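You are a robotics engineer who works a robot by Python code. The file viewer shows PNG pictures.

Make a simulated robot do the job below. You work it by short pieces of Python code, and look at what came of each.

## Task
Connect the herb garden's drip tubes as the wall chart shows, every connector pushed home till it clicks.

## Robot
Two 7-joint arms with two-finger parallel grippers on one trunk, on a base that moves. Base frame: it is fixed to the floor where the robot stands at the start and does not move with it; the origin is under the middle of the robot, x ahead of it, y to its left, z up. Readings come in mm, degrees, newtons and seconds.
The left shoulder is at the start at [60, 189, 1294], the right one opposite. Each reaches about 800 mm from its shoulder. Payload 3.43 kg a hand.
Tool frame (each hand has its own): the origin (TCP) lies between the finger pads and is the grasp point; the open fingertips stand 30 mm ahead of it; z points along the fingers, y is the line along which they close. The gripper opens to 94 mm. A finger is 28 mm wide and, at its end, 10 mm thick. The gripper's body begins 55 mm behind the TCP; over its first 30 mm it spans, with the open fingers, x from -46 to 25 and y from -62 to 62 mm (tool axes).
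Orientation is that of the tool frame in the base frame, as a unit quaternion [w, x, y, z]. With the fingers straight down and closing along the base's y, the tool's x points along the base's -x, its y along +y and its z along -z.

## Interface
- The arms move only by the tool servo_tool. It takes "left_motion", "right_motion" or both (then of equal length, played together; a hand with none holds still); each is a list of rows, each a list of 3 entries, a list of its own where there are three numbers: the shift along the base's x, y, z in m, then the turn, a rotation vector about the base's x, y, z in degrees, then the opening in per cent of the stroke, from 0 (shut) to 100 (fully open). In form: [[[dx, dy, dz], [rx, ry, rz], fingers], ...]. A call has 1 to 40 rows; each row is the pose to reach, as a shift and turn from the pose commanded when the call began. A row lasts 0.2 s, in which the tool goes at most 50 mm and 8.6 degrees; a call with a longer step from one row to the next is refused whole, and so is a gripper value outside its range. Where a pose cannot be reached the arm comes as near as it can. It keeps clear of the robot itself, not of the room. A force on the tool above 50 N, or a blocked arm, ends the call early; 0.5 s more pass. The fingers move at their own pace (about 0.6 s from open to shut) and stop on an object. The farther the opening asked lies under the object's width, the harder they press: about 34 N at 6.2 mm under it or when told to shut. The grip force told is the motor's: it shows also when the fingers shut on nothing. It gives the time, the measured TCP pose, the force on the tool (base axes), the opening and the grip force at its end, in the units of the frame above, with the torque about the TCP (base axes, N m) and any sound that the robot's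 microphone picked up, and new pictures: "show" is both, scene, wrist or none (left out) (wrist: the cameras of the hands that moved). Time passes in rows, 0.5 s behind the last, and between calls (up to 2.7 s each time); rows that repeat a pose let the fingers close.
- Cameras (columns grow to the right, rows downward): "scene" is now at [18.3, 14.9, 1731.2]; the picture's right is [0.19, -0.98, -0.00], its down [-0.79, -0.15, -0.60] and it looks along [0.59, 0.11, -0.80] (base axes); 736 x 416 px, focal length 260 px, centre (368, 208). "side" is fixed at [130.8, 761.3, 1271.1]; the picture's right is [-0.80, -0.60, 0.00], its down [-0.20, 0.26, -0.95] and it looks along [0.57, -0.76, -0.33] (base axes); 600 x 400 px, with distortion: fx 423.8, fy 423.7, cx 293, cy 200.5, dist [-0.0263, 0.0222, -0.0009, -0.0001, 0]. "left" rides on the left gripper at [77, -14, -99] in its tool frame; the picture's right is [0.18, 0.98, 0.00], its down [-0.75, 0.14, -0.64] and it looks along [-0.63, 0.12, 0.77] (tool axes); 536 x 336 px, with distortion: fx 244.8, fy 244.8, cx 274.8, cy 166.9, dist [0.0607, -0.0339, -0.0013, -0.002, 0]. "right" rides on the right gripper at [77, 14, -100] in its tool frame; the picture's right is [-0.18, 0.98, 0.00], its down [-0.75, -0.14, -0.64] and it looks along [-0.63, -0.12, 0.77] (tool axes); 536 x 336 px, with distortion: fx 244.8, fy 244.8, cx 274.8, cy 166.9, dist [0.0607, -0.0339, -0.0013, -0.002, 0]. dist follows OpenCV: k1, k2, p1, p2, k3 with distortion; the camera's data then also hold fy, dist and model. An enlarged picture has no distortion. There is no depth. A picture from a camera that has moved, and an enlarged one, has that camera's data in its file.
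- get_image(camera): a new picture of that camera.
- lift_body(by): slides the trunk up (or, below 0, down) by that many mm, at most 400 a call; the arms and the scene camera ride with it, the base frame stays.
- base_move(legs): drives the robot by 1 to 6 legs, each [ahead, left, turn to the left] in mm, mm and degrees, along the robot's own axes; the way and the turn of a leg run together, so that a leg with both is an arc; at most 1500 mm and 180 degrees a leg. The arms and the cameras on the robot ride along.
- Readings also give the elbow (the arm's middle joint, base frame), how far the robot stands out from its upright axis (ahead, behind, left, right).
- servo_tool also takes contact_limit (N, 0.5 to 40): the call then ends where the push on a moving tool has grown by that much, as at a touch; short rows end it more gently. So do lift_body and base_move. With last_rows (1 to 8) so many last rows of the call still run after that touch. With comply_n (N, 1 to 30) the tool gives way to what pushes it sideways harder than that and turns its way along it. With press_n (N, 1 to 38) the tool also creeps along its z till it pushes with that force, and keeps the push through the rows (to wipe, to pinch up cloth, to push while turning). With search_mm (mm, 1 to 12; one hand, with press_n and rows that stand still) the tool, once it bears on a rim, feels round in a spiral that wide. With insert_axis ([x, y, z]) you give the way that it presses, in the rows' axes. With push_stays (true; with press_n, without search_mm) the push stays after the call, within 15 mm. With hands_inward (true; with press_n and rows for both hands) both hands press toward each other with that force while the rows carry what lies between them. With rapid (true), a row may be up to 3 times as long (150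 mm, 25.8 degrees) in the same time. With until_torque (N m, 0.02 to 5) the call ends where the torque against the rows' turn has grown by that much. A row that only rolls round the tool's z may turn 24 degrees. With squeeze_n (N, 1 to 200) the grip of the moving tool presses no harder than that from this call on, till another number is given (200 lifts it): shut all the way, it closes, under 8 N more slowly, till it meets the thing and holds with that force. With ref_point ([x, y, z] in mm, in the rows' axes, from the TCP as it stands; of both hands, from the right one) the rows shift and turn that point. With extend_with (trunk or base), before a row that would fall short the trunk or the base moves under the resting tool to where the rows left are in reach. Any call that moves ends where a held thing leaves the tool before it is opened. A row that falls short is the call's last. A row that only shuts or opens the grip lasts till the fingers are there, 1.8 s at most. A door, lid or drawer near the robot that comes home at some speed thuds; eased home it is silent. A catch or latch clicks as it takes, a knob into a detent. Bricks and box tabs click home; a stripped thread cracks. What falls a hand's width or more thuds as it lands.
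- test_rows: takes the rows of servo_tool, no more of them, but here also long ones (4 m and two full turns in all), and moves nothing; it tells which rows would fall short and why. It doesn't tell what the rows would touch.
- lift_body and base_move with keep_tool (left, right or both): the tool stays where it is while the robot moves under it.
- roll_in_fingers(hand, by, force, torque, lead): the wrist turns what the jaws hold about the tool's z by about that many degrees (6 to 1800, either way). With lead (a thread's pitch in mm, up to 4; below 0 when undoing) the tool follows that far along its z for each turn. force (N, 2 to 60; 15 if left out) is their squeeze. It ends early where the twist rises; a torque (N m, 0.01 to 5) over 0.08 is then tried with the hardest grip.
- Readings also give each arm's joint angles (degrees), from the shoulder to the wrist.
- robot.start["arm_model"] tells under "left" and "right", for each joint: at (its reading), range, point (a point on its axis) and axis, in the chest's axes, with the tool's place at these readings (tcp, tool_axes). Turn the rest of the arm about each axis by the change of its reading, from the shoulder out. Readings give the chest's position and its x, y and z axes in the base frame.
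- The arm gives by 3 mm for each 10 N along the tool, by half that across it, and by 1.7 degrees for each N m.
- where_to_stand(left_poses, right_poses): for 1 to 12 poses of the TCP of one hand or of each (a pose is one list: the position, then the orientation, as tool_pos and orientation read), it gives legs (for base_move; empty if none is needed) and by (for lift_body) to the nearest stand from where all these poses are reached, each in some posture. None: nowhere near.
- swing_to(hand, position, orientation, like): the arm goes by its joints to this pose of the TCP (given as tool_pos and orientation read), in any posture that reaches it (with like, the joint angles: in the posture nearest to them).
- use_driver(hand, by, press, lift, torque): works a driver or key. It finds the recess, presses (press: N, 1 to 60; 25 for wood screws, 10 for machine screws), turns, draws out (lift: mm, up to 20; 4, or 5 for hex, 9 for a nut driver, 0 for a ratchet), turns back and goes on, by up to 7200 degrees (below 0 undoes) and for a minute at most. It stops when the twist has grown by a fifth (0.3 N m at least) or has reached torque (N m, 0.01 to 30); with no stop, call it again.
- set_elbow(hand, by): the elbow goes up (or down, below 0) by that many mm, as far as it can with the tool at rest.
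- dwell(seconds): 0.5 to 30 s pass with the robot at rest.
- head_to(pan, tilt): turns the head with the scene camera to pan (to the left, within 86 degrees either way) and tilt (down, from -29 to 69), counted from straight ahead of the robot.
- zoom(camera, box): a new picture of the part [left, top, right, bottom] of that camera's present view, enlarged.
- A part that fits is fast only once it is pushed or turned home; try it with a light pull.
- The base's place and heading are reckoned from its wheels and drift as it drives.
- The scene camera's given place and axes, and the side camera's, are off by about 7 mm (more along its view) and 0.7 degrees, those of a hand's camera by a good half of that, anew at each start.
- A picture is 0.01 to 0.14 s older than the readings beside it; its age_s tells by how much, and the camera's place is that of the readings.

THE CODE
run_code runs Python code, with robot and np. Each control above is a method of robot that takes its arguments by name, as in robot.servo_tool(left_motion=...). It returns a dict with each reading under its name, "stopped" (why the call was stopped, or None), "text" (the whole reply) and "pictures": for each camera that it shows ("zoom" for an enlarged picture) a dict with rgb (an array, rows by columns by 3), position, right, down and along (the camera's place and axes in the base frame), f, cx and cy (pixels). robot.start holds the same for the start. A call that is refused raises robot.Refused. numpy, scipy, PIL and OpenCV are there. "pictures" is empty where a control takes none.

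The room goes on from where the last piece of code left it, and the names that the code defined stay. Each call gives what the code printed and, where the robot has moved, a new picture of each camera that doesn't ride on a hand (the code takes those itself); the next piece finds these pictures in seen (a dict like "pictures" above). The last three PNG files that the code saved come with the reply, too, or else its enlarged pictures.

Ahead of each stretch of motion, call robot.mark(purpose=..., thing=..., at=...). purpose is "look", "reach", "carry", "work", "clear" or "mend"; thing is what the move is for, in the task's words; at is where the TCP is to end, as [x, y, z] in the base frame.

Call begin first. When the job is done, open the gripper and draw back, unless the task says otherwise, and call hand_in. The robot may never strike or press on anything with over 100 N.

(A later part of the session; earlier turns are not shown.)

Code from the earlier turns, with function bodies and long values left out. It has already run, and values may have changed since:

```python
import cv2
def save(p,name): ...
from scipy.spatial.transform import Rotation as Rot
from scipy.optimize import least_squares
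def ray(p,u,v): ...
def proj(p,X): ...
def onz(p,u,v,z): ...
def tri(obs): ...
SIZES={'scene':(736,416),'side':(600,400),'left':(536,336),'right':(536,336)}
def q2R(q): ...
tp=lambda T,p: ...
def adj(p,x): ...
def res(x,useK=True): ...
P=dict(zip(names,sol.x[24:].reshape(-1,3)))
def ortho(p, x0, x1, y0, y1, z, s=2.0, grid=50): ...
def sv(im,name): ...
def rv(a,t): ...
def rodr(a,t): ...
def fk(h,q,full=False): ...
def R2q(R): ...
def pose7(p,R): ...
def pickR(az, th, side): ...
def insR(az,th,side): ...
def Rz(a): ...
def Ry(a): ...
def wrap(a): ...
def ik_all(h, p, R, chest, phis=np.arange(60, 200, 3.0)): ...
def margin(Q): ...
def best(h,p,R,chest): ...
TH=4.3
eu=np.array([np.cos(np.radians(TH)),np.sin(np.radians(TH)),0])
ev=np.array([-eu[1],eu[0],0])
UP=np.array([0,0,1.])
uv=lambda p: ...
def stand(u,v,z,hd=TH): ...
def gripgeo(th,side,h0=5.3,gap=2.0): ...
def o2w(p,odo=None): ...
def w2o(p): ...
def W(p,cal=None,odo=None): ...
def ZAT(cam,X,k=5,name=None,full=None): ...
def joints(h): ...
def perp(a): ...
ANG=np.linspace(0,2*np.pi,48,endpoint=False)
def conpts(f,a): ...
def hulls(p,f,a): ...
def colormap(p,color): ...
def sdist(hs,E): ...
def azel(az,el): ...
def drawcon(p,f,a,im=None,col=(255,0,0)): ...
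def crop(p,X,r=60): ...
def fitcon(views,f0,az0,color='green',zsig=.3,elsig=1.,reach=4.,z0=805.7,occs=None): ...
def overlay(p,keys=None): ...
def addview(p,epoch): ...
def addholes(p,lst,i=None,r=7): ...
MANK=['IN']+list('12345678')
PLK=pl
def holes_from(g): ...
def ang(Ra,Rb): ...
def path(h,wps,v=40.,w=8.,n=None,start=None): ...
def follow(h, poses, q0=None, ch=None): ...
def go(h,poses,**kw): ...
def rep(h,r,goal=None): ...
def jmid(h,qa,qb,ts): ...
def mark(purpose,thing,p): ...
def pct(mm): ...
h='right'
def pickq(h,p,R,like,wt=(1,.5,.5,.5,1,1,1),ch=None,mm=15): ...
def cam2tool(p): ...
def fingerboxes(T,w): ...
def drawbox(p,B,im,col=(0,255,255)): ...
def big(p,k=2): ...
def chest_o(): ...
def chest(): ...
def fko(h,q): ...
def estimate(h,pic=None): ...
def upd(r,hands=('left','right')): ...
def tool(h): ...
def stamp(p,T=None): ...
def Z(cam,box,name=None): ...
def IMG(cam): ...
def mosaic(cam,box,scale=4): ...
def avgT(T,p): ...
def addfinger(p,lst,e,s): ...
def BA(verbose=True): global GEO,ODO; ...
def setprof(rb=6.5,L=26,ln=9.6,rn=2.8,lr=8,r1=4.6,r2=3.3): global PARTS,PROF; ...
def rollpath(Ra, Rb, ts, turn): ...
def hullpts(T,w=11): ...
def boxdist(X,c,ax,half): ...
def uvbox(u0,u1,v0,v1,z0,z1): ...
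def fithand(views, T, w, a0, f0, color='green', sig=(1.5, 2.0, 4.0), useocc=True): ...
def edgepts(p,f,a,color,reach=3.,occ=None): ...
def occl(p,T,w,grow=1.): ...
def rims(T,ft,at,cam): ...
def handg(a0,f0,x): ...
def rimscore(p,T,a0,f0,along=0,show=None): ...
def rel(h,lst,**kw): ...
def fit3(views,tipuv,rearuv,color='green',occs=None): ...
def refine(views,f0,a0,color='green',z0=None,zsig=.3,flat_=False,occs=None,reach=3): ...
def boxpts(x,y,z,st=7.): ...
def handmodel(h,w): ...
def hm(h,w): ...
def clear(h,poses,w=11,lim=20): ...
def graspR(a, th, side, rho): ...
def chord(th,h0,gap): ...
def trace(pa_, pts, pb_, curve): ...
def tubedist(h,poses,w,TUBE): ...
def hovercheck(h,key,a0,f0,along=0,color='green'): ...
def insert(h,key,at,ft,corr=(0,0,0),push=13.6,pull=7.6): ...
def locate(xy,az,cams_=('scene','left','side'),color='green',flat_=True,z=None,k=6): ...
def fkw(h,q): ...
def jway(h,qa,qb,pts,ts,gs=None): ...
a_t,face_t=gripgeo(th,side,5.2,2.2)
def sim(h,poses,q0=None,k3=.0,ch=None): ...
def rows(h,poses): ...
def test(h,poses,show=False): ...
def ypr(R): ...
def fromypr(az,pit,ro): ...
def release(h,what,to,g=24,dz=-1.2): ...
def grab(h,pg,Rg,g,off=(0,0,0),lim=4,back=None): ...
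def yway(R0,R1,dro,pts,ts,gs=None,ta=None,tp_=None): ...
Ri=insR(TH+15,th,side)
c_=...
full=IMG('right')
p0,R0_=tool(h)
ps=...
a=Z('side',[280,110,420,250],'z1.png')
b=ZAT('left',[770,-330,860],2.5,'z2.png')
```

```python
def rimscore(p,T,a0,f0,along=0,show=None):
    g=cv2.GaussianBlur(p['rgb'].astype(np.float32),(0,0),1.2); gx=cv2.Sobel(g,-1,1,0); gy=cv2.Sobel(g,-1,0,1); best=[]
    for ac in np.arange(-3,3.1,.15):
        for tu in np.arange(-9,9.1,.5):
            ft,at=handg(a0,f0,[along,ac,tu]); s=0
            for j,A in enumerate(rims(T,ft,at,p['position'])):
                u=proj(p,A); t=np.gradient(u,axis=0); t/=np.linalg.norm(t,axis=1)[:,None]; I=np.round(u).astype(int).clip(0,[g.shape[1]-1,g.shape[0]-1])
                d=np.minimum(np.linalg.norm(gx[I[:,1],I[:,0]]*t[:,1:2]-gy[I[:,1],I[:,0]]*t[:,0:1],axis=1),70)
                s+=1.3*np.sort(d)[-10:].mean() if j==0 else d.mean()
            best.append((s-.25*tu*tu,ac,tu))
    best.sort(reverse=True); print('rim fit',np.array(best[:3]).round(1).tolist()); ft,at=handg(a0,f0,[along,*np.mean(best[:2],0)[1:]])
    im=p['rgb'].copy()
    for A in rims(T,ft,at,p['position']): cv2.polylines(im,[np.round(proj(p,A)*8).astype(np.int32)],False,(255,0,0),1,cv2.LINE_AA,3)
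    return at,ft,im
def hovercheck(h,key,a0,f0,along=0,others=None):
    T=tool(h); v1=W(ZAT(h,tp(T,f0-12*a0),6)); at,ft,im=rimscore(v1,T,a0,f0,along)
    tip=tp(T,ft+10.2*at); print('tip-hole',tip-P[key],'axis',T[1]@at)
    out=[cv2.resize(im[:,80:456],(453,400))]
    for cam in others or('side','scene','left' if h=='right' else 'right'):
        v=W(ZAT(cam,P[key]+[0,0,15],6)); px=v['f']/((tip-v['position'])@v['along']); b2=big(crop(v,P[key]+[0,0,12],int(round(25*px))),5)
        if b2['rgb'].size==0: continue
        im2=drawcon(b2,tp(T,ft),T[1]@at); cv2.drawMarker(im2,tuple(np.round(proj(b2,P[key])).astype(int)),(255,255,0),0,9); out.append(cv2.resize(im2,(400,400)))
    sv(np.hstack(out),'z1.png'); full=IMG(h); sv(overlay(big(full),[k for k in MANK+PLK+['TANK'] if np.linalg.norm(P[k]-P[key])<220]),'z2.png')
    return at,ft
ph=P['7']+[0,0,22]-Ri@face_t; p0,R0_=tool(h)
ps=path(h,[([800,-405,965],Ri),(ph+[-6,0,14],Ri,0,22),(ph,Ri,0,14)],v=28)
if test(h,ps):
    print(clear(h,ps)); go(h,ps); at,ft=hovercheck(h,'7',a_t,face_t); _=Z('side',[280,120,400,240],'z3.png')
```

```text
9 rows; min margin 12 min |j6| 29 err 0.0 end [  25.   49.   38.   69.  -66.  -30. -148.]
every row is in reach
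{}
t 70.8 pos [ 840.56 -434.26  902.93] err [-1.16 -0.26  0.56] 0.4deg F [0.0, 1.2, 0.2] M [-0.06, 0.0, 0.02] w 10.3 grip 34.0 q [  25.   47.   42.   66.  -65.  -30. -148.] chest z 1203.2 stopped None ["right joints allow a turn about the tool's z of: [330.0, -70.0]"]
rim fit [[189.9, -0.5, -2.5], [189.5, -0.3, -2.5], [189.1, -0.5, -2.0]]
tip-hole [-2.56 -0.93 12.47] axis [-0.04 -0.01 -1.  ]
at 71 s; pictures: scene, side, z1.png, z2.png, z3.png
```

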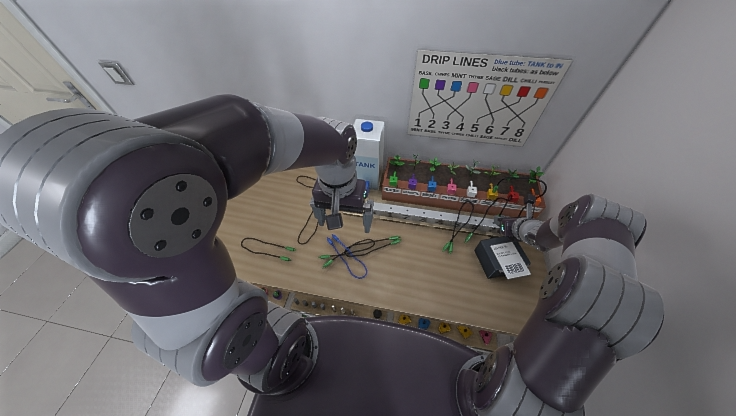

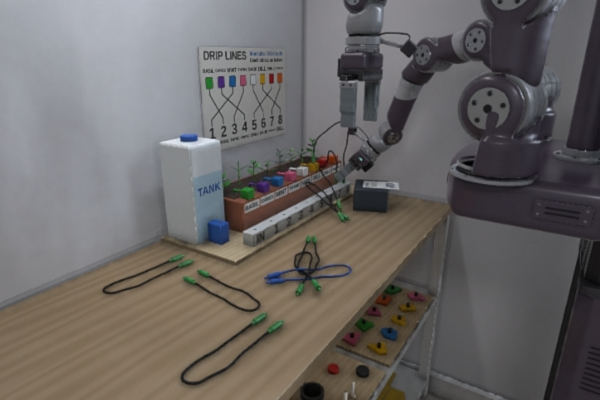

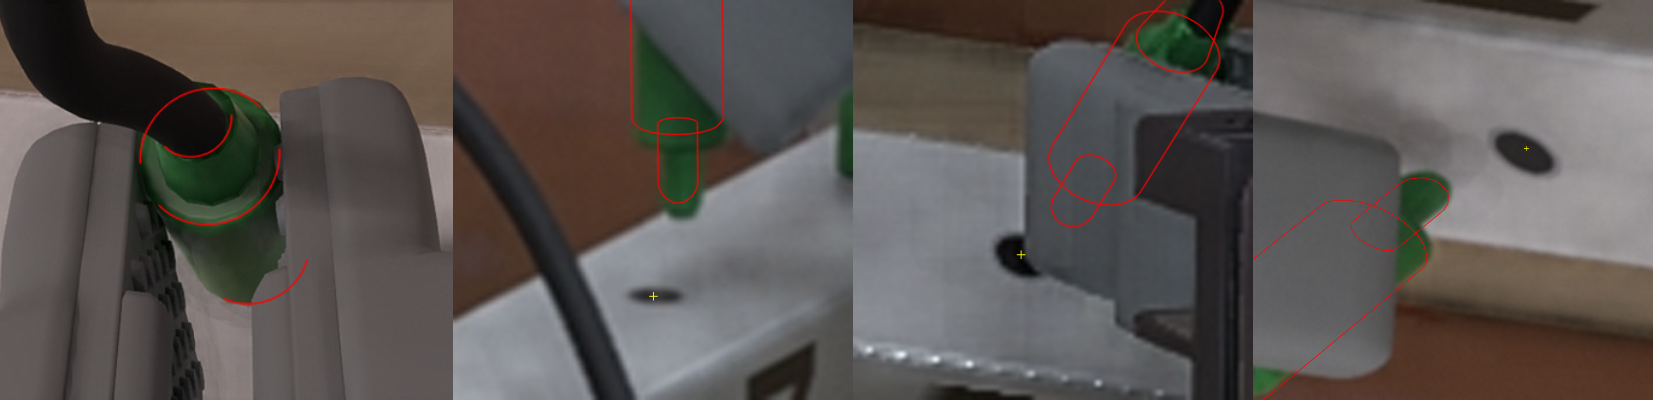

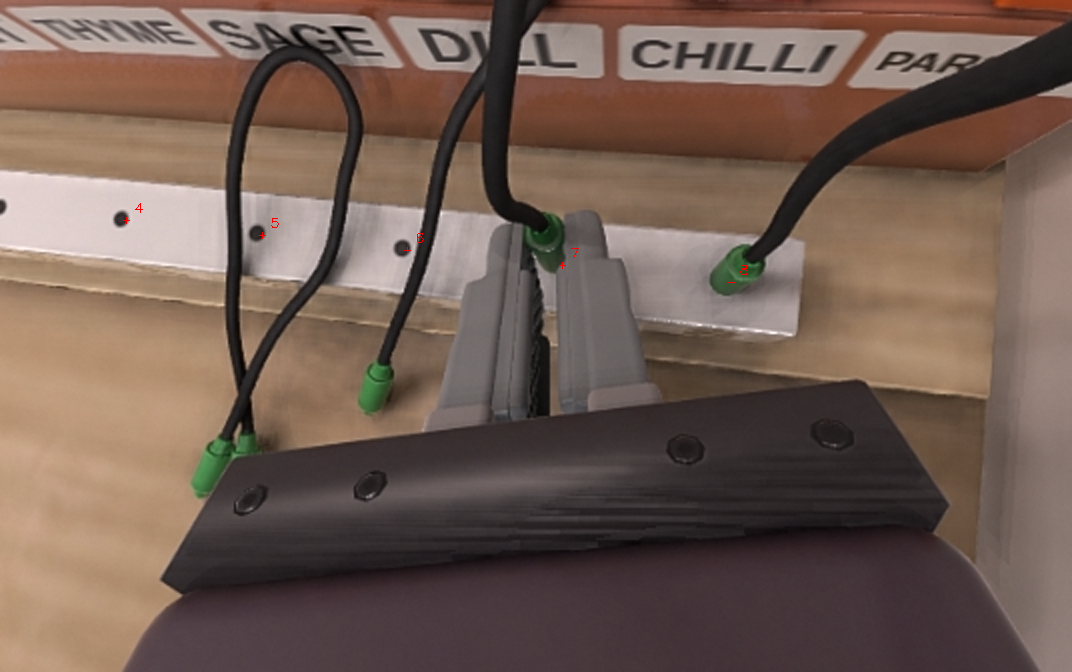

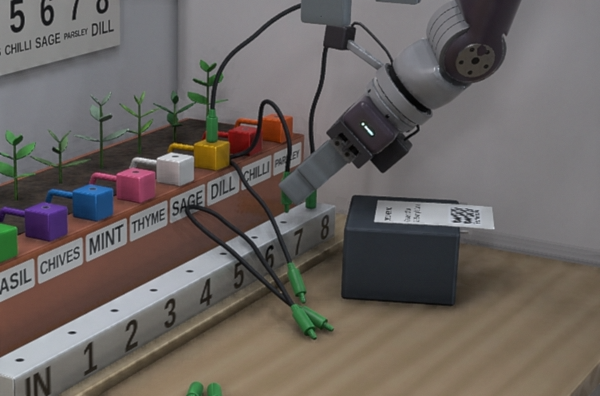

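```python
PLUGGED={'8','DILL'}
def findhole(p,key,rng=3.5,thr=.8):
    X=P[key]; dep=(X-p['position'])@p['along']
    if dep<30: return None
    px=p['f']/dep; c=proj(p,X); ring=np.stack([np.cos(ANG),np.sin(ANG),0*ANG],1)
    e1=proj(p,X+ring*3.05)-c; e2=proj(p,X+ring*(5.5 if key in MANK else 4.2))-c
    R=int(np.abs(e2).max())+3; S=int(rng*px)+2; ci=np.round(c).astype(int); H,Wd=p['rgb'].shape[:2]
    if ci[0]-R-S<0 or ci[1]-R-S<0 or ci[0]+R+S>=Wd or ci[1]+R+S>=H: return None
    k=8; t=np.full(((2*R+1)*k,)*2,255,np.uint8); cv2.fillConvexPoly(t,np.round((e1+R+.5)*k-.5).astype(np.int32),0); t=cv2.GaussianBlur(cv2.resize(t,(2*R+1,)*2,interpolation=cv2.INTER_AREA).astype(np.float32),(0,0),.8)
    m=np.zeros((2*R+1,)*2,np.uint8); cv2.fillConvexPoly(m,np.round(e2+R).astype(np.int32),1); m=cv2.dilate(m,np.ones((3,3),np.uint8))>0
    g=p['rgb'].max(-1).astype(np.float32)[ci[1]-R-S:ci[1]+R+S+1,ci[0]-R-S:ci[0]+R+S+1]
    w=np.lib.stride_tricks.sliding_window_view(g,t.shape)[:,:,m]; tt=t[m]-t[m].mean(); w=w-w.mean(-1,keepdims=True); sd=w.std(-1)
    n=(w@tt)/(np.linalg.norm(w,axis=-1)*np.linalg.norm(tt)+1e-6)*(sd>5); j,i=np.unravel_index(n.argmax(),n.shape)
    if n[j,i]<thr or not(0<i<2*S and 0<j<2*S): return None
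    sub=lambda a,b,c_:.5*(a-c_)/(a-2*b+c_-1e-9)
    return ci+[i-S+sub(*n[j,i-1:i+2]),j-S+sub(*n[j-1:j+2,i])]
def handholes(h,maxd=330,nmax=4):
    full=IMG(h); wf=W(full); out=[]; T=tool(h)
    for k in sorted([k for k in MANK+PLK+['TANK'] if k not in PLUGGED],key=lambda k:np.linalg.norm(P[k]-wf['position'])):
        d=P[k]-wf['position']
        if d@wf['along']<.55*np.linalg.norm(d) or np.linalg.norm(d)>maxd or -d[2]<.25*np.linalg.norm(d): continue
        c=proj(wf,P[k])
        if not(8<c[0]<528 and 8<c[1]<325) or (95<c[0]<470 and c[1]>222-(c[0]-115)*.115): continue
        v=W(ZAT(h,P[k],5,full=full)); u=findhole(v,k)
        if u is not None: out.append((v,k,u))
        if len(out)>=nmax: break
    return out
def relfit(h,key,a0,f0,color='green',along0=1.,cams_=None):
    T=tool(h); v1=W(ZAT(h,tp(T,f0-12*a0),6)); at,ft,im=rimscore(v1,T,a0,f0,along0)
    camt=T[1].T@(v1['position']-T[0]); los=(ft-13*at)-camt; los[1]=0; los=los/(los@at)   # the hand camera leaves this direction open
    hs=handholes(h); vs=[]
    for cam in cams_ or('side','scene','left' if h=='right' else 'right'):
        full=IMG(cam); wf=W(full); c=proj(wf,P[key])
        if (P[key]-wf['position'])@wf['along']<50 or not(0<c[0]<SIZES[cam][0] and 0<c[1]<SIZES[cam][1]): continue
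        v=W(ZAT(cam,P[key]+[0,0,8],6,full=full)); sh=None
        for k in sorted([k for k in MANK+PLK+['TANK'] if k not in PLUGGED],key=lambda k:np.linalg.norm(P[k]-P[key]))[:4]:
            u=findhole(v,k,2.5)
            if u is not None: sh=u-proj(v,P[k]); break
        if sh is not None: v['cx']+=sh[0]; v['cy']+=sh[1]
        vs.append((v,sh is not None))
    def g(x):
        R=Rot.from_rotvec(np.radians(x[3:6])).as_matrix()@T[1]; TT=(T[0]+x[:3],R); return TT,ft+los*x[6]
    x=np.zeros(7+2*len(vs))
    for rc in(3.,1.6):
        TT,f_=g(x); Es=[]
        for v,_ in vs:
            fw,aw=tp(TT,f_),TT[1]@at; oc=occl(v,TT,10.3,.9); E,px=edgepts(v,fw,aw,color,rc,oc)
            if len(E): E=E[np.linalg.norm(E-proj(v,fw+7*aw),axis=1)<7.5*px]
            if len(E)<8: E=E[:0]
            Es.append((E,px))
        def r(x):
            TT,f_=g(x); out=[x[:3]/.9,x[3:6]/.15,[x[6]/1.5]]; dR=TT[1]@T[1].T
            for v,k,u in hs:
                X=T[0]+dR.T@(P[k]-TT[0]); out.append((proj(v,X)-u)/(v['f']/np.linalg.norm(X-v['position']))/.35)
            for i,((v,ok),(E,px)) in enumerate(zip(vs,Es)):
                s=x[7+2*i:9+2*i]; out.append(s/(.2 if ok else 1.))
                if len(E): out.append((sdist(hulls(v,tp(TT,f_),TT[1]@at),E+s*px)-.3)/px/.3*np.sqrt(6/len(E)))
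            return np.concatenate(out)
        x0=x.copy(); s=least_squares(lambda d:r(x0+d-100),np.full(len(x),100.),diff_step=3e-4,loss='soft_l1',f_scale=1.,max_nfev=20); x=x0+s.x-100
    TT,f_=g(x); tip=tp(TT,f_+10.2*at)
    print('holes',[(k,((u-proj(v,P[k]))/(v['f']/np.linalg.norm(P[k]-v['position']))).round(1).tolist()) for v,k,u in hs],'views',[(v['cam'],ok,len(E)) for (v,ok),(E,_) in zip(vs,Es)])
    print('tool corr',x[:3],x[3:6],'along %.1f'%(along0+x[6]),'| tip-hole',tip-P[key],'axis',TT[1]@at)
    out=[cv2.resize(im[:,80:456],(453,400))]
    for v,_ in vs:
        px=v['f']/((tip-v['position'])@v['along']); b2=big(crop(v,P[key]+[0,0,10],int(round(22*px))),5)
        if b2['rgb'].size==0: continue
        im2=drawcon(b2,tp(TT,f_),TT[1]@at); cv2.drawMarker(im2,tuple(np.round(proj(b2,P[key])).astype(int)),(255,255,0),0,9); out.append(cv2.resize(im2,(400,400)))
    sv(np.hstack(out),'z1.png')
    return at,f_,tip-tp(T,f_+10.2*at)
at,ft,corr=relfit(h,'7',a_t,face_t)
```

```text
rim fit [[195.4, -0.2, -2.5], [190.7, -0.2, -3.0], [190.1, -0.2, -2.0]]
holes [('6', [-2.2, -0.7]), ('5', [-2.4, -0.7]), ('4', [-2.8, -0.9])] views [('side', True, 39), ('scene', True, 0), ('left', True, 43)]
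tool corr [ 0.1  -1.15 -1.13] [-0.04  0.02  0.05] along 1.3 | tip-hole [-2.32 -2.04 10.05] axis [-0.04 -0.02 -1.  ]
at 71 s; pictures: z1.png
```

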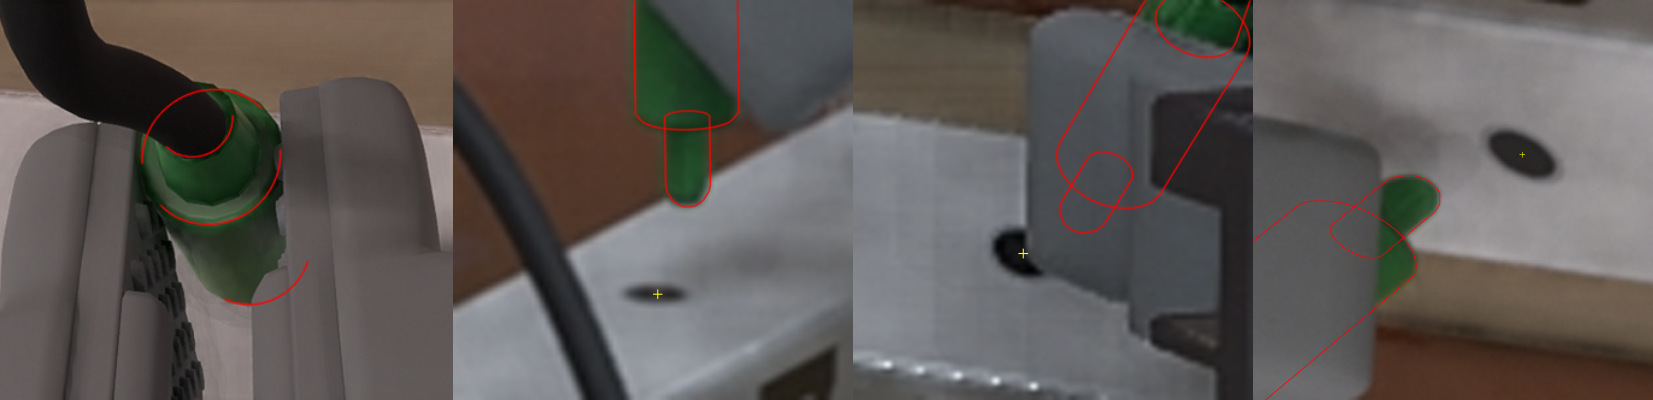

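```python
def enter(h,key,at,ft,corr):
    global PZ
    T=tool(h); a=T[1]@at; tip=tp(T,ft+10.2*at)+np.array(corr,float)
    ax=np.cross(a,-UP); s=np.linalg.norm(ax); dR=rodr(ax/s,np.arcsin(s)) if s>.015 else np.eye(3); R=dR@T[1]
    PZ=pz=P[key]-dR@(tip-T[0]); hgt=tip[2]-P[key][2]
    mark('work','push connector into '+key,pz-[0,0,9.5])
    zs=[z for z in(hgt-2,hgt*.5) if z>4.5]+[3,1.2,-.6,-2.3,-4]
    r=go(h,[(pz+[0,0,dz],R,0) for dz in zs],contact_limit=7); d=pz[2]-tool(h)[0][2]; print('depth %.1f'%d)
    return r,d
def home(h,key,d0=4.,push=14.,pull=7.,lat=(0,0)):
    r=rel(h,[([*lat,d0-z],0) for z in(6,8.2,10.4,12.4,push,push,10.5,pull,pull,pull)],contact_limit=25); print('depth %.1f'%(PZ[2]-tool(h)[0][2]),'mean F',r.get(h+'_mean force'))
    v=W(ZAT('side',P[key]+[0,0,15],6)); sv(big(crop(v,P[key]+[0,0,12],50),5)['rgb'],'z1.png')
    if 'snap' in r['text']: PLUGGED.add(key); return True
    return False
def insert(h,key,at,ft,corr):
    r,d=enter(h,key,at,ft,corr)
    if r['stopped'] and d<1.8 or np.linalg.norm(r[h+'_ft_force'][:2])>4.5: return None
    return home(h,key,d if r['stopped'] else 4.)
print(insert(h,'7',at,ft,corr))
```

```text
t 72.6 pos [ 840.36 -432.62  889.18] err [-0.62  0.3   1.43] 0.3deg F [-0.9, 2.4, 1.2] M [0.06, -0.09, 0.04] w 10.3 grip 34.1 q [  26.   49.   44.   63.  -62.  -33. -152.] chest z 1203.3 stopped None ["right joints allow a turn about the tool's z of: [330.0, -60.0]"]
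depth 2.6
t 75.0 pos [ 840.28 -432.64  882.58]  F [-2.5, 1.2, -7.0] M [-0.07, 0.16, 0.08] w 10.3 grip 33.8 q [  25.   50.   44.   63.  -62.  -32. -152.] chest z 1201.7 stopped None ["right joints allow a turn about the tool's z of: [330.0, -60.0]", 'heard: snap']
depth 9.2 mean F [-1.77, 1.08, -5.67]
True
at 75 s; pictures: scene, side, z1.png
```

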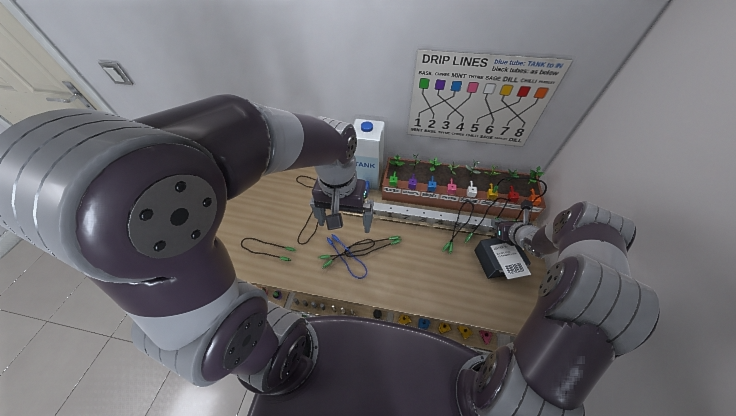

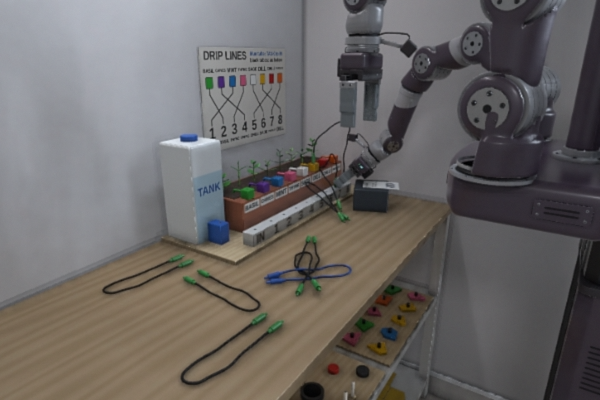

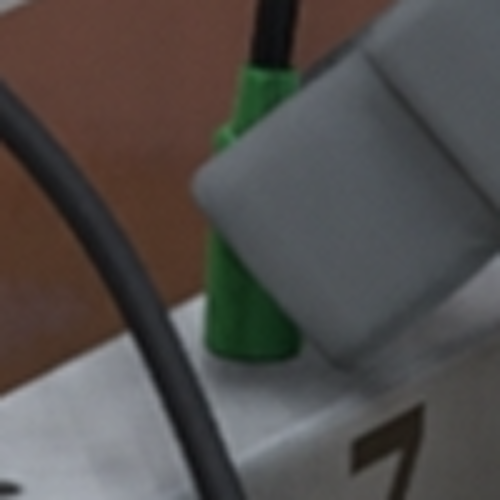

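```python
a=W(Z('side',[290,100,410,235],'z1.png')); b=W(ZAT('left',[810,-350,850],3,'z2.png')); c_=W(Z('scene',[435,150,565,260],'z3.png'))
```

```text
at 75 s; pictures: z1.png, z2.png, z3.png
```

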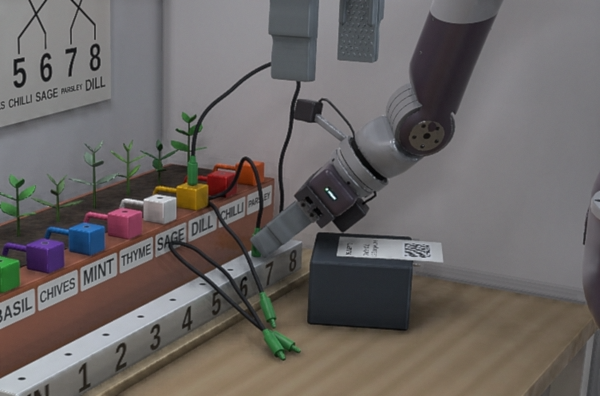

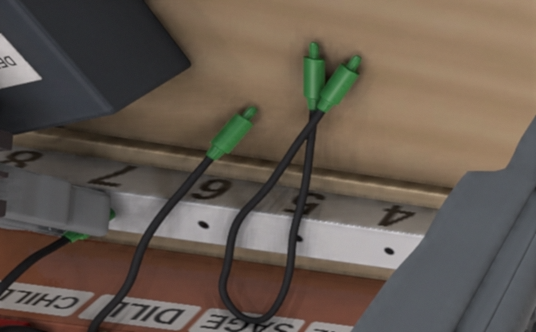

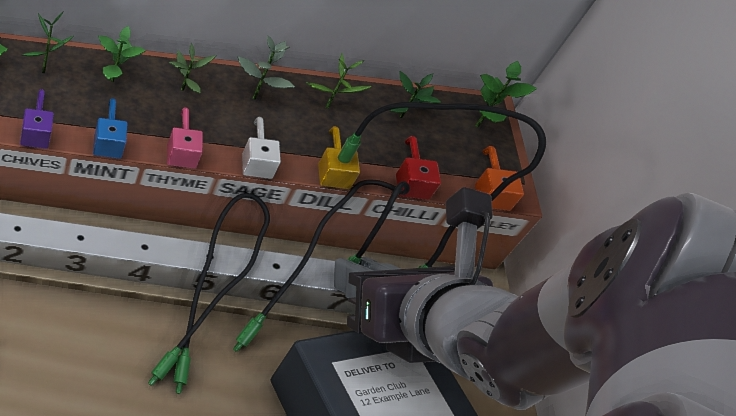

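```python
A8=np.vstack([trace(a,[(283,205),(281,170),(286,142),(292,118),(298,84)],c_,[(428,265),(445,232),(470,208),(500,185),(535,160),(541,135)]),trace(a,[(270,64),(240,80),(210,105),(194,135)],c_,[(541,135),(520,113),(480,106),(420,106),(375,112),(358,135)])])
print(np.array([uv(p) for p in A8]))
f,a_=fit3([a,b,c_],[(275,327),(254,106),(236,351)],[(262,291),(210,158),(263,314)])
f,a_=refine([W(ZAT(cm,f,6)) for cm in('side','left','scene')],f,a_); print(uv(f))
print('wall/table line',[uv(onz(a,u,v,799.7)) for u,v in((440,277),(545,291))],[uv(onz(c_,u,v,799.7)) for u,v in((505,262),(513,290))])
w1=W(Z('scene',[520,150,600,350],'z2.png')); w2=W(Z('side',[380,170,470,260],'z3.png'))
```

```text
[[ 826.56 -545.91  896.95]
 [ 829.48 -542.89  939.79]
 [ 825.27 -544.43  973.59]
 [ 819.43 -545.69 1002.32]
 [ 820.32 -559.56 1039.85]
 [ 852.62 -550.19 1061.42]
 [ 866.51 -503.39 1047.98]
 [ 887.82 -475.14 1020.5 ]
 [ 948.15 -541.11  968.76]]
len 44.56673678935397 [0.3, 0.6, 0.4] [0.4, 0.2, 0.5]
face [ 794.07 -345.29  807.03] axis [-0.61  0.37 -0.7 ] az 148.8 el -44.1 shifts [[0.1, -0.0], [0.2, -0.2], [0.2, -0.3]] n [120, 120, 120] err 0.06
[ 765.95 -403.86  807.03]
wall/table line [array([ 670.76, -673.06,  799.7 ]), array([ 546.99, -689.55,  799.7 ])] [array([ 912.58, -670.34,  799.7 ]), array([ 878.79, -671.91,  799.7 ])]
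at 75 s; pictures: fit.png, z2.png, z3.png
```

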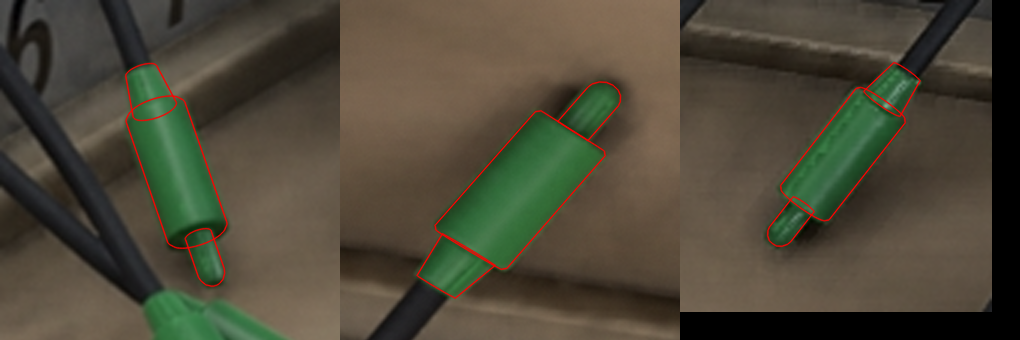

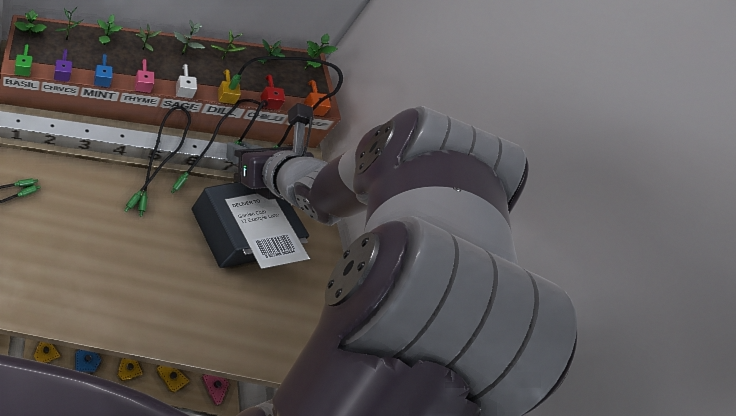

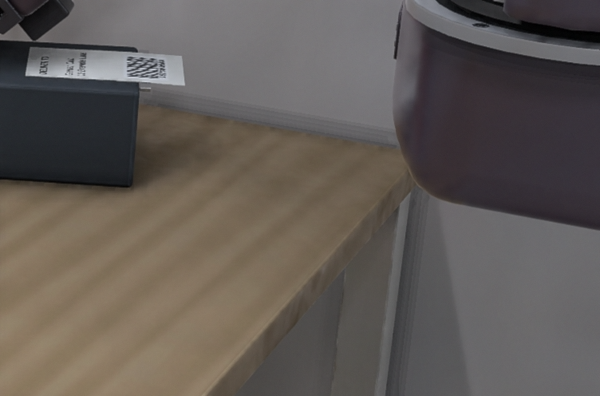

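```python
def polyline(pts,st=6.):
    return np.vstack([np.linspace(p,q,max(2,int(np.linalg.norm(q-p)/st))) for p,q in zip(pts[:-1],pts[1:])])
def grasps(h,f,a,ths=(10,15,20,25,30,35,40),rhos=range(-60,61,10),h0s=(7,),sides=(-1,),w=21,mincl=4,tubes=None,like=None,show=True):
    out=[]; q0=joints(h) if like is None else like
    for side in sides:
      for th in ths:
        for rho in rhos:
          for h0 in h0s:
            R=graspR(a,th,side,rho); at_,fc=gripgeo(th,side,h0,1.5); p=f-R@fc
            cl=clear(h,[(p,R)],w,15); m=min(list(cl.values())+[15])
            if m<mincl: continue
            td=None if tubes is None else min(np.linalg.norm((p+X@R.T)[::2,None]-tubes[None],axis=2).min() for X in hm(h,w))
            Q=ik_all(h,p,R,chest()); qs=[]
            for sg in(-1,1):
                Qs=Q[(np.sign(Q[:,5])==sg)&(margin(Q)>2)] if len(Q) else Q
                if len(Qs): qq=Qs[np.argmin(np.abs(Qs[:,2]-35)-np.minimum(margin(Qs),12)*3)]; qs.append(qq[4:].round().tolist())
            out.append((side,th,rho,h0,m,td,qs))
            if show: print(side,'th',th,'rho',rho,'h0',h0,'ypr',ypr(R).round(),'clear',m,'tube',None if td is None else round(td),qs)
    return out
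HT=trace(b,[(320,112),(300,145),(265,195),(238,220),(225,280),(245,315),(285,295),(295,240),(308,170)],c_,[(188,338),(198,315),(235,280),(258,240),(265,205),(245,195),(222,215),(205,270),(192,315)])
print(HT)
HT=polyline(np.vstack([[735,-262,803],[749,-276,812],[775,-288,828],[830,-300,855],[905,-320,895]]))
g_=grasps(h,f,a_,tubes=HT)
```

```text
[[ 781.82 -296.23  805.39]
 [ 786.78 -294.98  834.28]
 [ 831.4  -322.86  838.7 ]
 [ 840.75 -330.43  859.51]
 [ 887.89 -342.44  871.2 ]
 [ 922.89 -338.38  868.5 ]
 [ 988.4  -369.41  778.68]
 [ 943.68 -365.46  755.17]
 [ 826.9  -310.44  806.41]]
-1 th 10 rho 0 h0 7 ypr [ -31.   56. -180.] clear 6.8 tube 19 [[59.0, -24.0, 157.0], [-121.0, 24.0, -23.0]]
-1 th 10 rho 10 h0 7 ypr [-48.  55. 168.] clear 4.3 tube 13 [[92.0, -30.0, 129.0], [-88.0, 30.0, -51.0]]
-1 th 15 rho 0 h0 7 ypr [ -31.   61. -180.] clear 8.5 tube 20 [[71.0, -18.0, 143.0], [-109.0, 18.0, -37.0]]
-1 th 15 rho 10 h0 7 ypr [-51.  60. 166.] clear 6.0 tube 15 [[106.0, -27.0, 115.0], [-74.0, 27.0, -65.0]]
-1 th 20 rho 0 h0 7 ypr [ -31.   66. -180.] clear 10.2 tube 21 [[94.0, -14.0, 119.0], [-86.0, 14.0, -61.0]]
-1 th 20 rho 10 h0 7 ypr [-53.  64. 163.] clear 7.6 tube 16 [[121.0, -26.0, 99.0], [-59.0, 26.0, -81.0]]
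-1 th 20 rho 20 h0 7 ypr [-72.  61. 150.] clear 5.1 tube 8 [[131.0, -40.0, 93.0], [-49.0, 40.0, -87.0]]
-1 th 25 rho 0 h0 7 ypr [ -31.   71. -180.] clear 11.4 tube 22 [[126.0, -13.0, 85.0], [-54.0, 13.0, -95.0]]
-1 th 25 rho 10 h0 7 ypr [-57.  69. 159.] clear 9.0 tube 16 [[136.0, -27.0, 82.0], [-44.0, 27.0, -98.0]]
-1 th 25 rho 20 h0 7 ypr [-78.  65. 145.] clear 6.6 tube 10 [[141.0, -42.0, 83.0], [-39.0, 42.0, -97.0]]
-1 th 25 rho 30 h0 7 ypr [-93.  59. 136.] clear 4.0 tube 3 [[144.0, -59.0, 83.0]]
-1 th 30 rho 0 h0 7 ypr [ -31.   76. -180.] clear 11.4 tube 23 [[153.0, -17.0, 58.0], [-27.0, 17.0, -122.0]]
-1 th 30 rho 10 h0 7 ypr [-64.  74. 153.] clear 8.9 tube 16 [[149.0, -31.0, 69.0], [-31.0, 31.0, -111.0]]
-1 th 30 rho 20 h0 7 ypr [-86.  69. 137.] clear 6.9 tube 12 [[149.0, -45.0, 74.0], [-31.0, 45.0, -106.0]]
-1 th 30 rho 30 h0 7 ypr [-100.   62.  129.] clear 5.3 tube 2 [[150.0, -62.0, 77.0]]
-1 th 35 rho 0 h0 7 ypr [-31.  81. 180.] clear 11.3 tube 24 [[-11.0, 26.0, -139.0]]
-1 th 35 rho 10 h0 7 ypr [-75.  78. 143.] clear 8.8 tube 17 [[159.0, -35.0, 58.0], [-21.0, 35.0, -122.0]]
-1 th 35 rho 20 h0 7 ypr [-97.  72. 127.] clear 7.1 tube 13 [[157.0, -49.0, 67.0], [-23.0, 49.0, -113.0]]
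-1 th 35 rho 30 h0 7 ypr [-110.   65.  121.] clear 4.1 tube 5 [[157.0, -68.0, 70.0]]
-1 th 40 rho 0 h0 7 ypr [ -31.   86. -180.] clear 11.2 tube 25 [[-4.0, 32.0, -146.0]]
-1 th 40 rho 10 h0 7 ypr [-95.  82. 122.] clear 8.9 tube 18 [[-13.0, 41.0, -130.0]]
-1 th 40 rho 20 h0 7 ypr [-112.   75.  112.] clear 7.2 tube 14 [[161.0, -48.0, 63.0], [-18.0, 51.0, -118.0]]
at 75 s; pictures: none, as the robot has not moved
```

```python
th,side,rho,h0=25,-1,0,8
Rg=graspR(a_,th,side,rho); a_t2,face_t2=gripgeo(th,side,h0,1.3); pg=f-Rg@face_t2; ppre=pg-Rg[:,2]*28
p0,R0_=tool(h); q0=joints(h); p1=p0-R0_[:,2]*25+[0,0,5]
qa=sim(h,path(h,[(p1,R0_)]),k3=5)[-1][0]; qB=pickq(h,ppre-Rg[:,2]*25,Rg,np.array([0,55,30,75,-45,15,-105])); print(qa,qB)
wp=[(p1,R0_,pct(24),22)]+[(fkw(h,qa+(qB-qa)*t)[0]+[0,0,dz],fkw(h,qa+(qB-qa)*t)[1],pct(22)) for t,dz in((.25,22),(.5,30),(.75,22))]+[(ppre-Rg[:,2]*25,Rg),(ppre,Rg,pct(21),18)]
print([w[0] for w in wp]); ps=path(h,wp); test(h,ps,True); print(clear(h,ps,24))
Ri=insR(TH-6,th,side); ph=P['PARSLEY']+[0,0,22]-Ri@face_t2; qI=pickq(h,ph,Ri,np.array([28,45,45,45,-55,-30,-150])); print(qI,clear(h,[(ph,Ri)],11,30))
```

```text
[  27.05   44.73   45.     68.56  -62.7   -33.54 -152.93] [  0.11  41.3   38.56  74.64 -48.97  14.59 -98.07]
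[array([ 822.98, -438.71,  904.58]), array([ 822.88, -412.68,  915.66]), array([ 815.48, -386.93,  918.01]), array([ 801.3 , -361.66,  910.02]), array([ 780.61, -337.14,  893.68]), array([ 787.62, -341.39,  870.06])]
12 rows; min margin 19 min |j6| 2 err 0.0 end [  1.  48.  35.  73. -53.  13. -94.]
[  26.   48.   44.   65.  -63.  -33. -152.]
[  24.   43.   43.   72.  -61.  -28. -146.]
[  17.   41.   38.   77.  -59.  -15. -131.]
[  10.   41.   34.   80.  -55.   -3. -118.]
[   3.   39.   39.   76.  -52.   10. -103.]
[  0.  45.  37.  74. -52.  14. -95.]
every row is in reach
{'tip/printer': 14.8, 'tip/manifold': 13.5, 'body/printer': 10.0}
[  29.39   49.06   53.2    35.74  -46.95  -29.44 -147.35] {'tip/blocks': 23.1, 'body/rwall': 9.2}
at 75 s; pictures: scene, side
```

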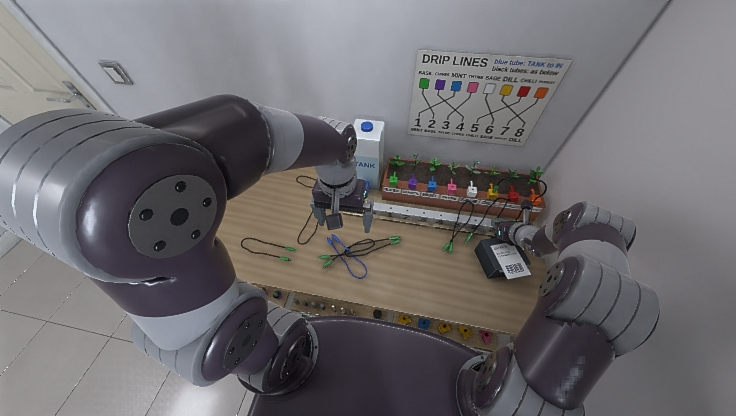

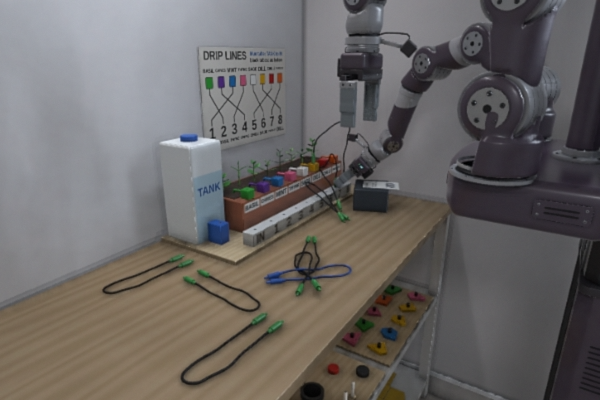

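```python
for i in(1,2,3): wp[i]=(wp[i][0]+[-12,0,0],*wp[i][1:])
release(h,'connector in port 7',wp[0][0],dz=-2)
ps=path(h,wp); mark('reach','free connector of the tube in port 7',pg); go(h,ps)
T=tool(h); vs=[W(ZAT('right',f-10*a_,4)),W(ZAT('side',f,6))]
f2,a2=refine(vs,f,a_,occs=[occl(v,T,21) for v in vs]); print(f2-f); save(big(IMG(h)),'z2.png')
```

```text
t 75.7 pos [ 841.25 -433.53  883.9 ]  F [0.1, 1.4, -0.2] M [-0.01, 0.0, 0.0] w 24.2 grip 0.1 q [  26.   50.   44.   63.  -62.  -33. -152.] chest z 1202.0 stopped None ["right joints allow a turn about the tool's z of: [330.0, -60.0]"]
t 78.5 pos [ 787.42 -340.99  869.1 ] err [-0.2   0.39 -0.96] 0.3deg F [0.4, 0.6, 0.2] M [-0.03, 0.02, -0.03] w 21.4 grip 0.0 q [   1.   40.   52.   59.  -41.   17. -107.] chest z 1202.2 stopped None ["right joints allow a turn about the tool's z of: [300.0, -100.0]"]
face [ 793.47 -343.88  806.32] axis [-0.63  0.4  -0.67] az 147.7 el -42.3 shifts [[0.0, 0.0], [-0.6, 0.0]] n [105, 120] err 0.09
[-0.61  1.41 -0.7 ]
at 78 s; pictures: scene, side, fit.png, z2.png
```

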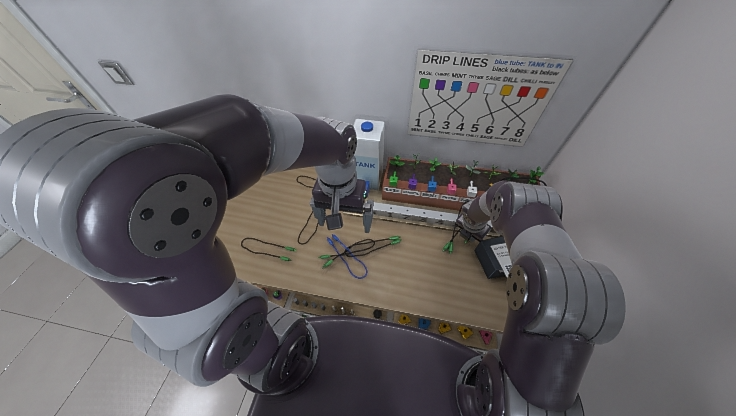

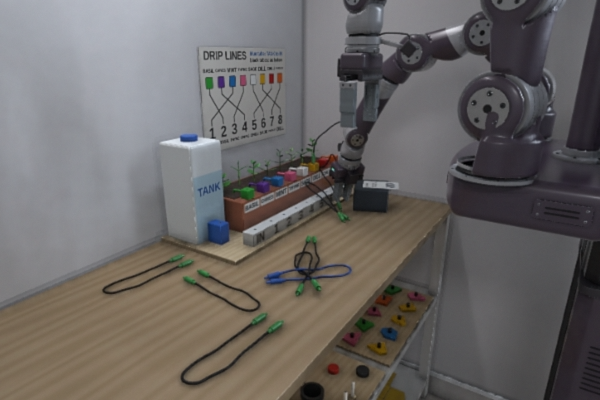

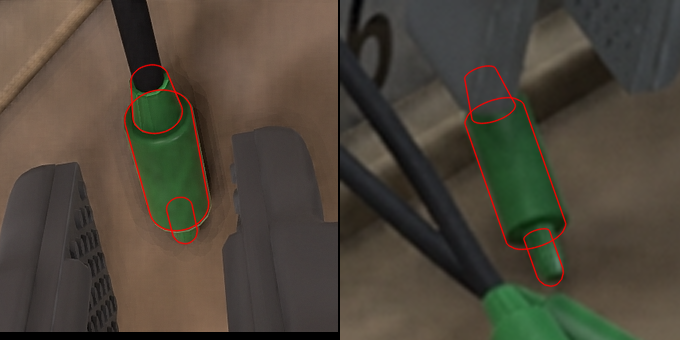

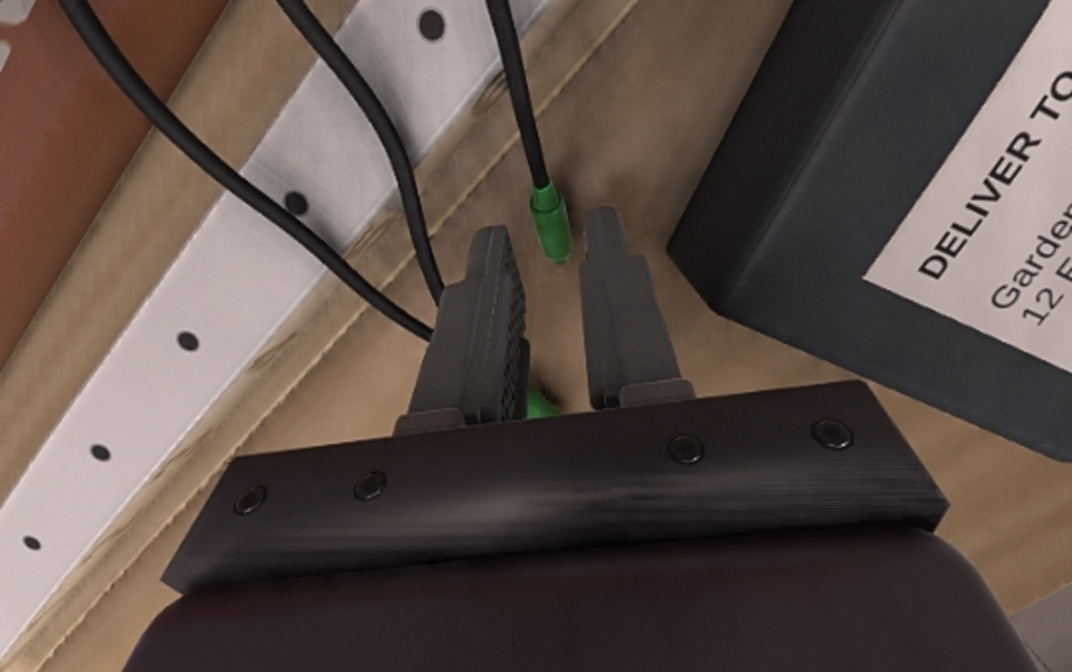

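```python
def grabair(h,pg,Rg,g):
    p0=tool(h)[0]
    return go(h,[(p0+(pg-p0)*t,Rg,pct(g)) for t in(.3,.7,.93,1)]+[(pg,Rg,pct(12)),(pg,Rg,0),(pg,Rg,0)])
def UV(u,v,z): return u*eu+v*ev+z*UP
a_t,face_t=a_t2,face_t2
f=.7*f2+.3*f; pg=f-Rg@face_t; grabair(h,pg,Rg,21)
T=tool(h); v1=ZAT('right',tp(T,face_t-12*a_t),6); at,ft,im=rimscore(W(v1),T,a_t,face_t,.5); sv(im,'z1.png')
p0,R0_=T; p1=p0+[-6,3,36]; qa=sim(h,path(h,[(p1,R0_)]),k3=5)[-1][0]
pm=UV(742,-545,1000); qB=pickq(h,pm,Ri,np.array([30,15,65,60,-45,-30,-150])); print(qa,qB)
wp=[(p1,R0_,0,25)]+[(fkw(h,qa+(qB-qa)*t)[0],fkw(h,qa+(qB-qa)*t)[1]) for t in(.25,.5,.75)]+[(pm,Ri),(UV(765,-598,1000),Ri),(UV(815,-604,994),Ri,0,22)]
print([uv(w[0]) for w in wp]); ps=path(h,wp,v=32); test(h,ps,True); print(clear(h,ps))
```

```text
t 80.7 pos [ 794.94 -344.57  844.12] err [-0.11  0.58  1.  ] 0.3deg F [-0.4, 0.0, 0.1] M [-0.01, 0.02, 0.02] w 10.6 grip 30.2 q [   1.   45.   54.   52.  -40.   17. -109.] chest z 1202.2 stopped None ["right joints allow a turn about the tool's z of: [300.0, -100.0]"]
rim fit [[202.9, 1.5, -3.0], [198.2, 1.6, -3.0], [196.0, 1.5, -2.5]]
[   0.77   42.09   43.97   66.49  -43.75   15.76 -104.41] [  31.93    6.76   87.07   60.67  -35.54  -42.91 -163.97]
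[array([ 761.11, -399.77,  880.12]), array([ 768.73, -430.48,  897.92]), array([ 770.34, -465.62,  925.17]), array([ 762.54, -504.61,  960.08]), array([ 742., -545., 1000.]), array([ 765., -598., 1000.]), array([ 815., -604.,  994.])]
15 rows; min margin 3 min |j6| 0 err 0.1 end [  34.   35.   56.   59.  -41.  -39. -158.]
[   1.   44.   50.   57.  -41.   16. -107.]
[   4.   37.   49.   66.  -50.    9. -104.]
[  13.   24.   71.   55.  -61.   -5. -107.]
[  21.   11.   91.   44.  -53.  -16. -128.]
[  28.    6.   88.   58.  -37.  -34. -156.]
[  36.   15.   77.   62.  -41.  -44. -162.]
[  36.   27.   65.   60.  -42.  -42. -159.]
[  34.   35.   56.   59.  -41.  -39. -158.]
every row is in reach
{'tip/printer': 17.6, 'body/printer': 14.7, 'body/rwall': 12.4}
at 81 s; pictures: scene, side, z1.png
```

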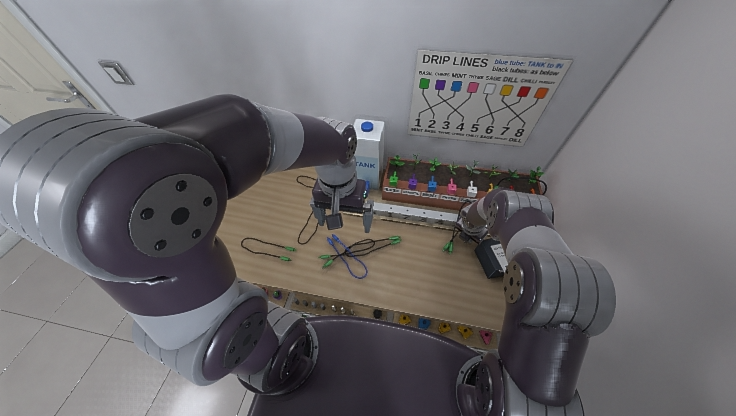

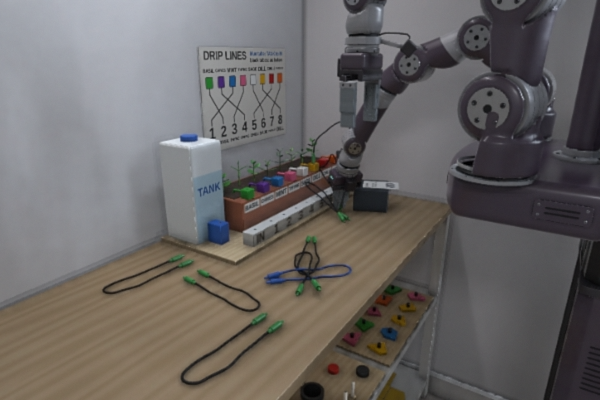

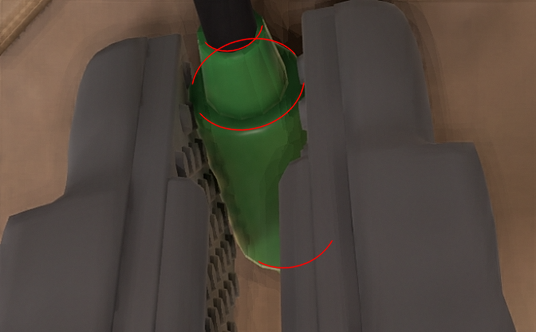

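```python
for i in(1,2,3): wp[i]=(wp[i][0]+[-8,0,18],wp[i][1])
ps=path(h,wp,v=32)
if test(h,ps):
    mark('carry','connector to PARSLEY',ph-[0,0,22]); go(h,ps)
    a=W(Z('side',[290,90,410,225],'z1.png')); save(big(IMG(h)),'z2.png'); c_=W(Z('scene',[450,140,590,260],'z3.png'))
```

```text
15 rows; min margin 5 min |j6| 0 err 0.1 end [  34.   35.   56.   59.  -41.  -40. -158.]
every row is in reach
t 84.2 pos [ 857.8  -540.66  992.06] err [-0.19  0.54 -1.94] 0.3deg F [0.6, -0.3, 0.3] M [0.0, 0.01, 0.0] w 10.6 grip 30.7 q [  34.   29.   74.   40.  -47.  -35. -151.] chest z 1205.5 stopped None ["right joints allow a turn about the tool's z of: [340.0, -40.0]"]
at 84 s; pictures: scene, side, z1.png, z2.png, z3.png
```

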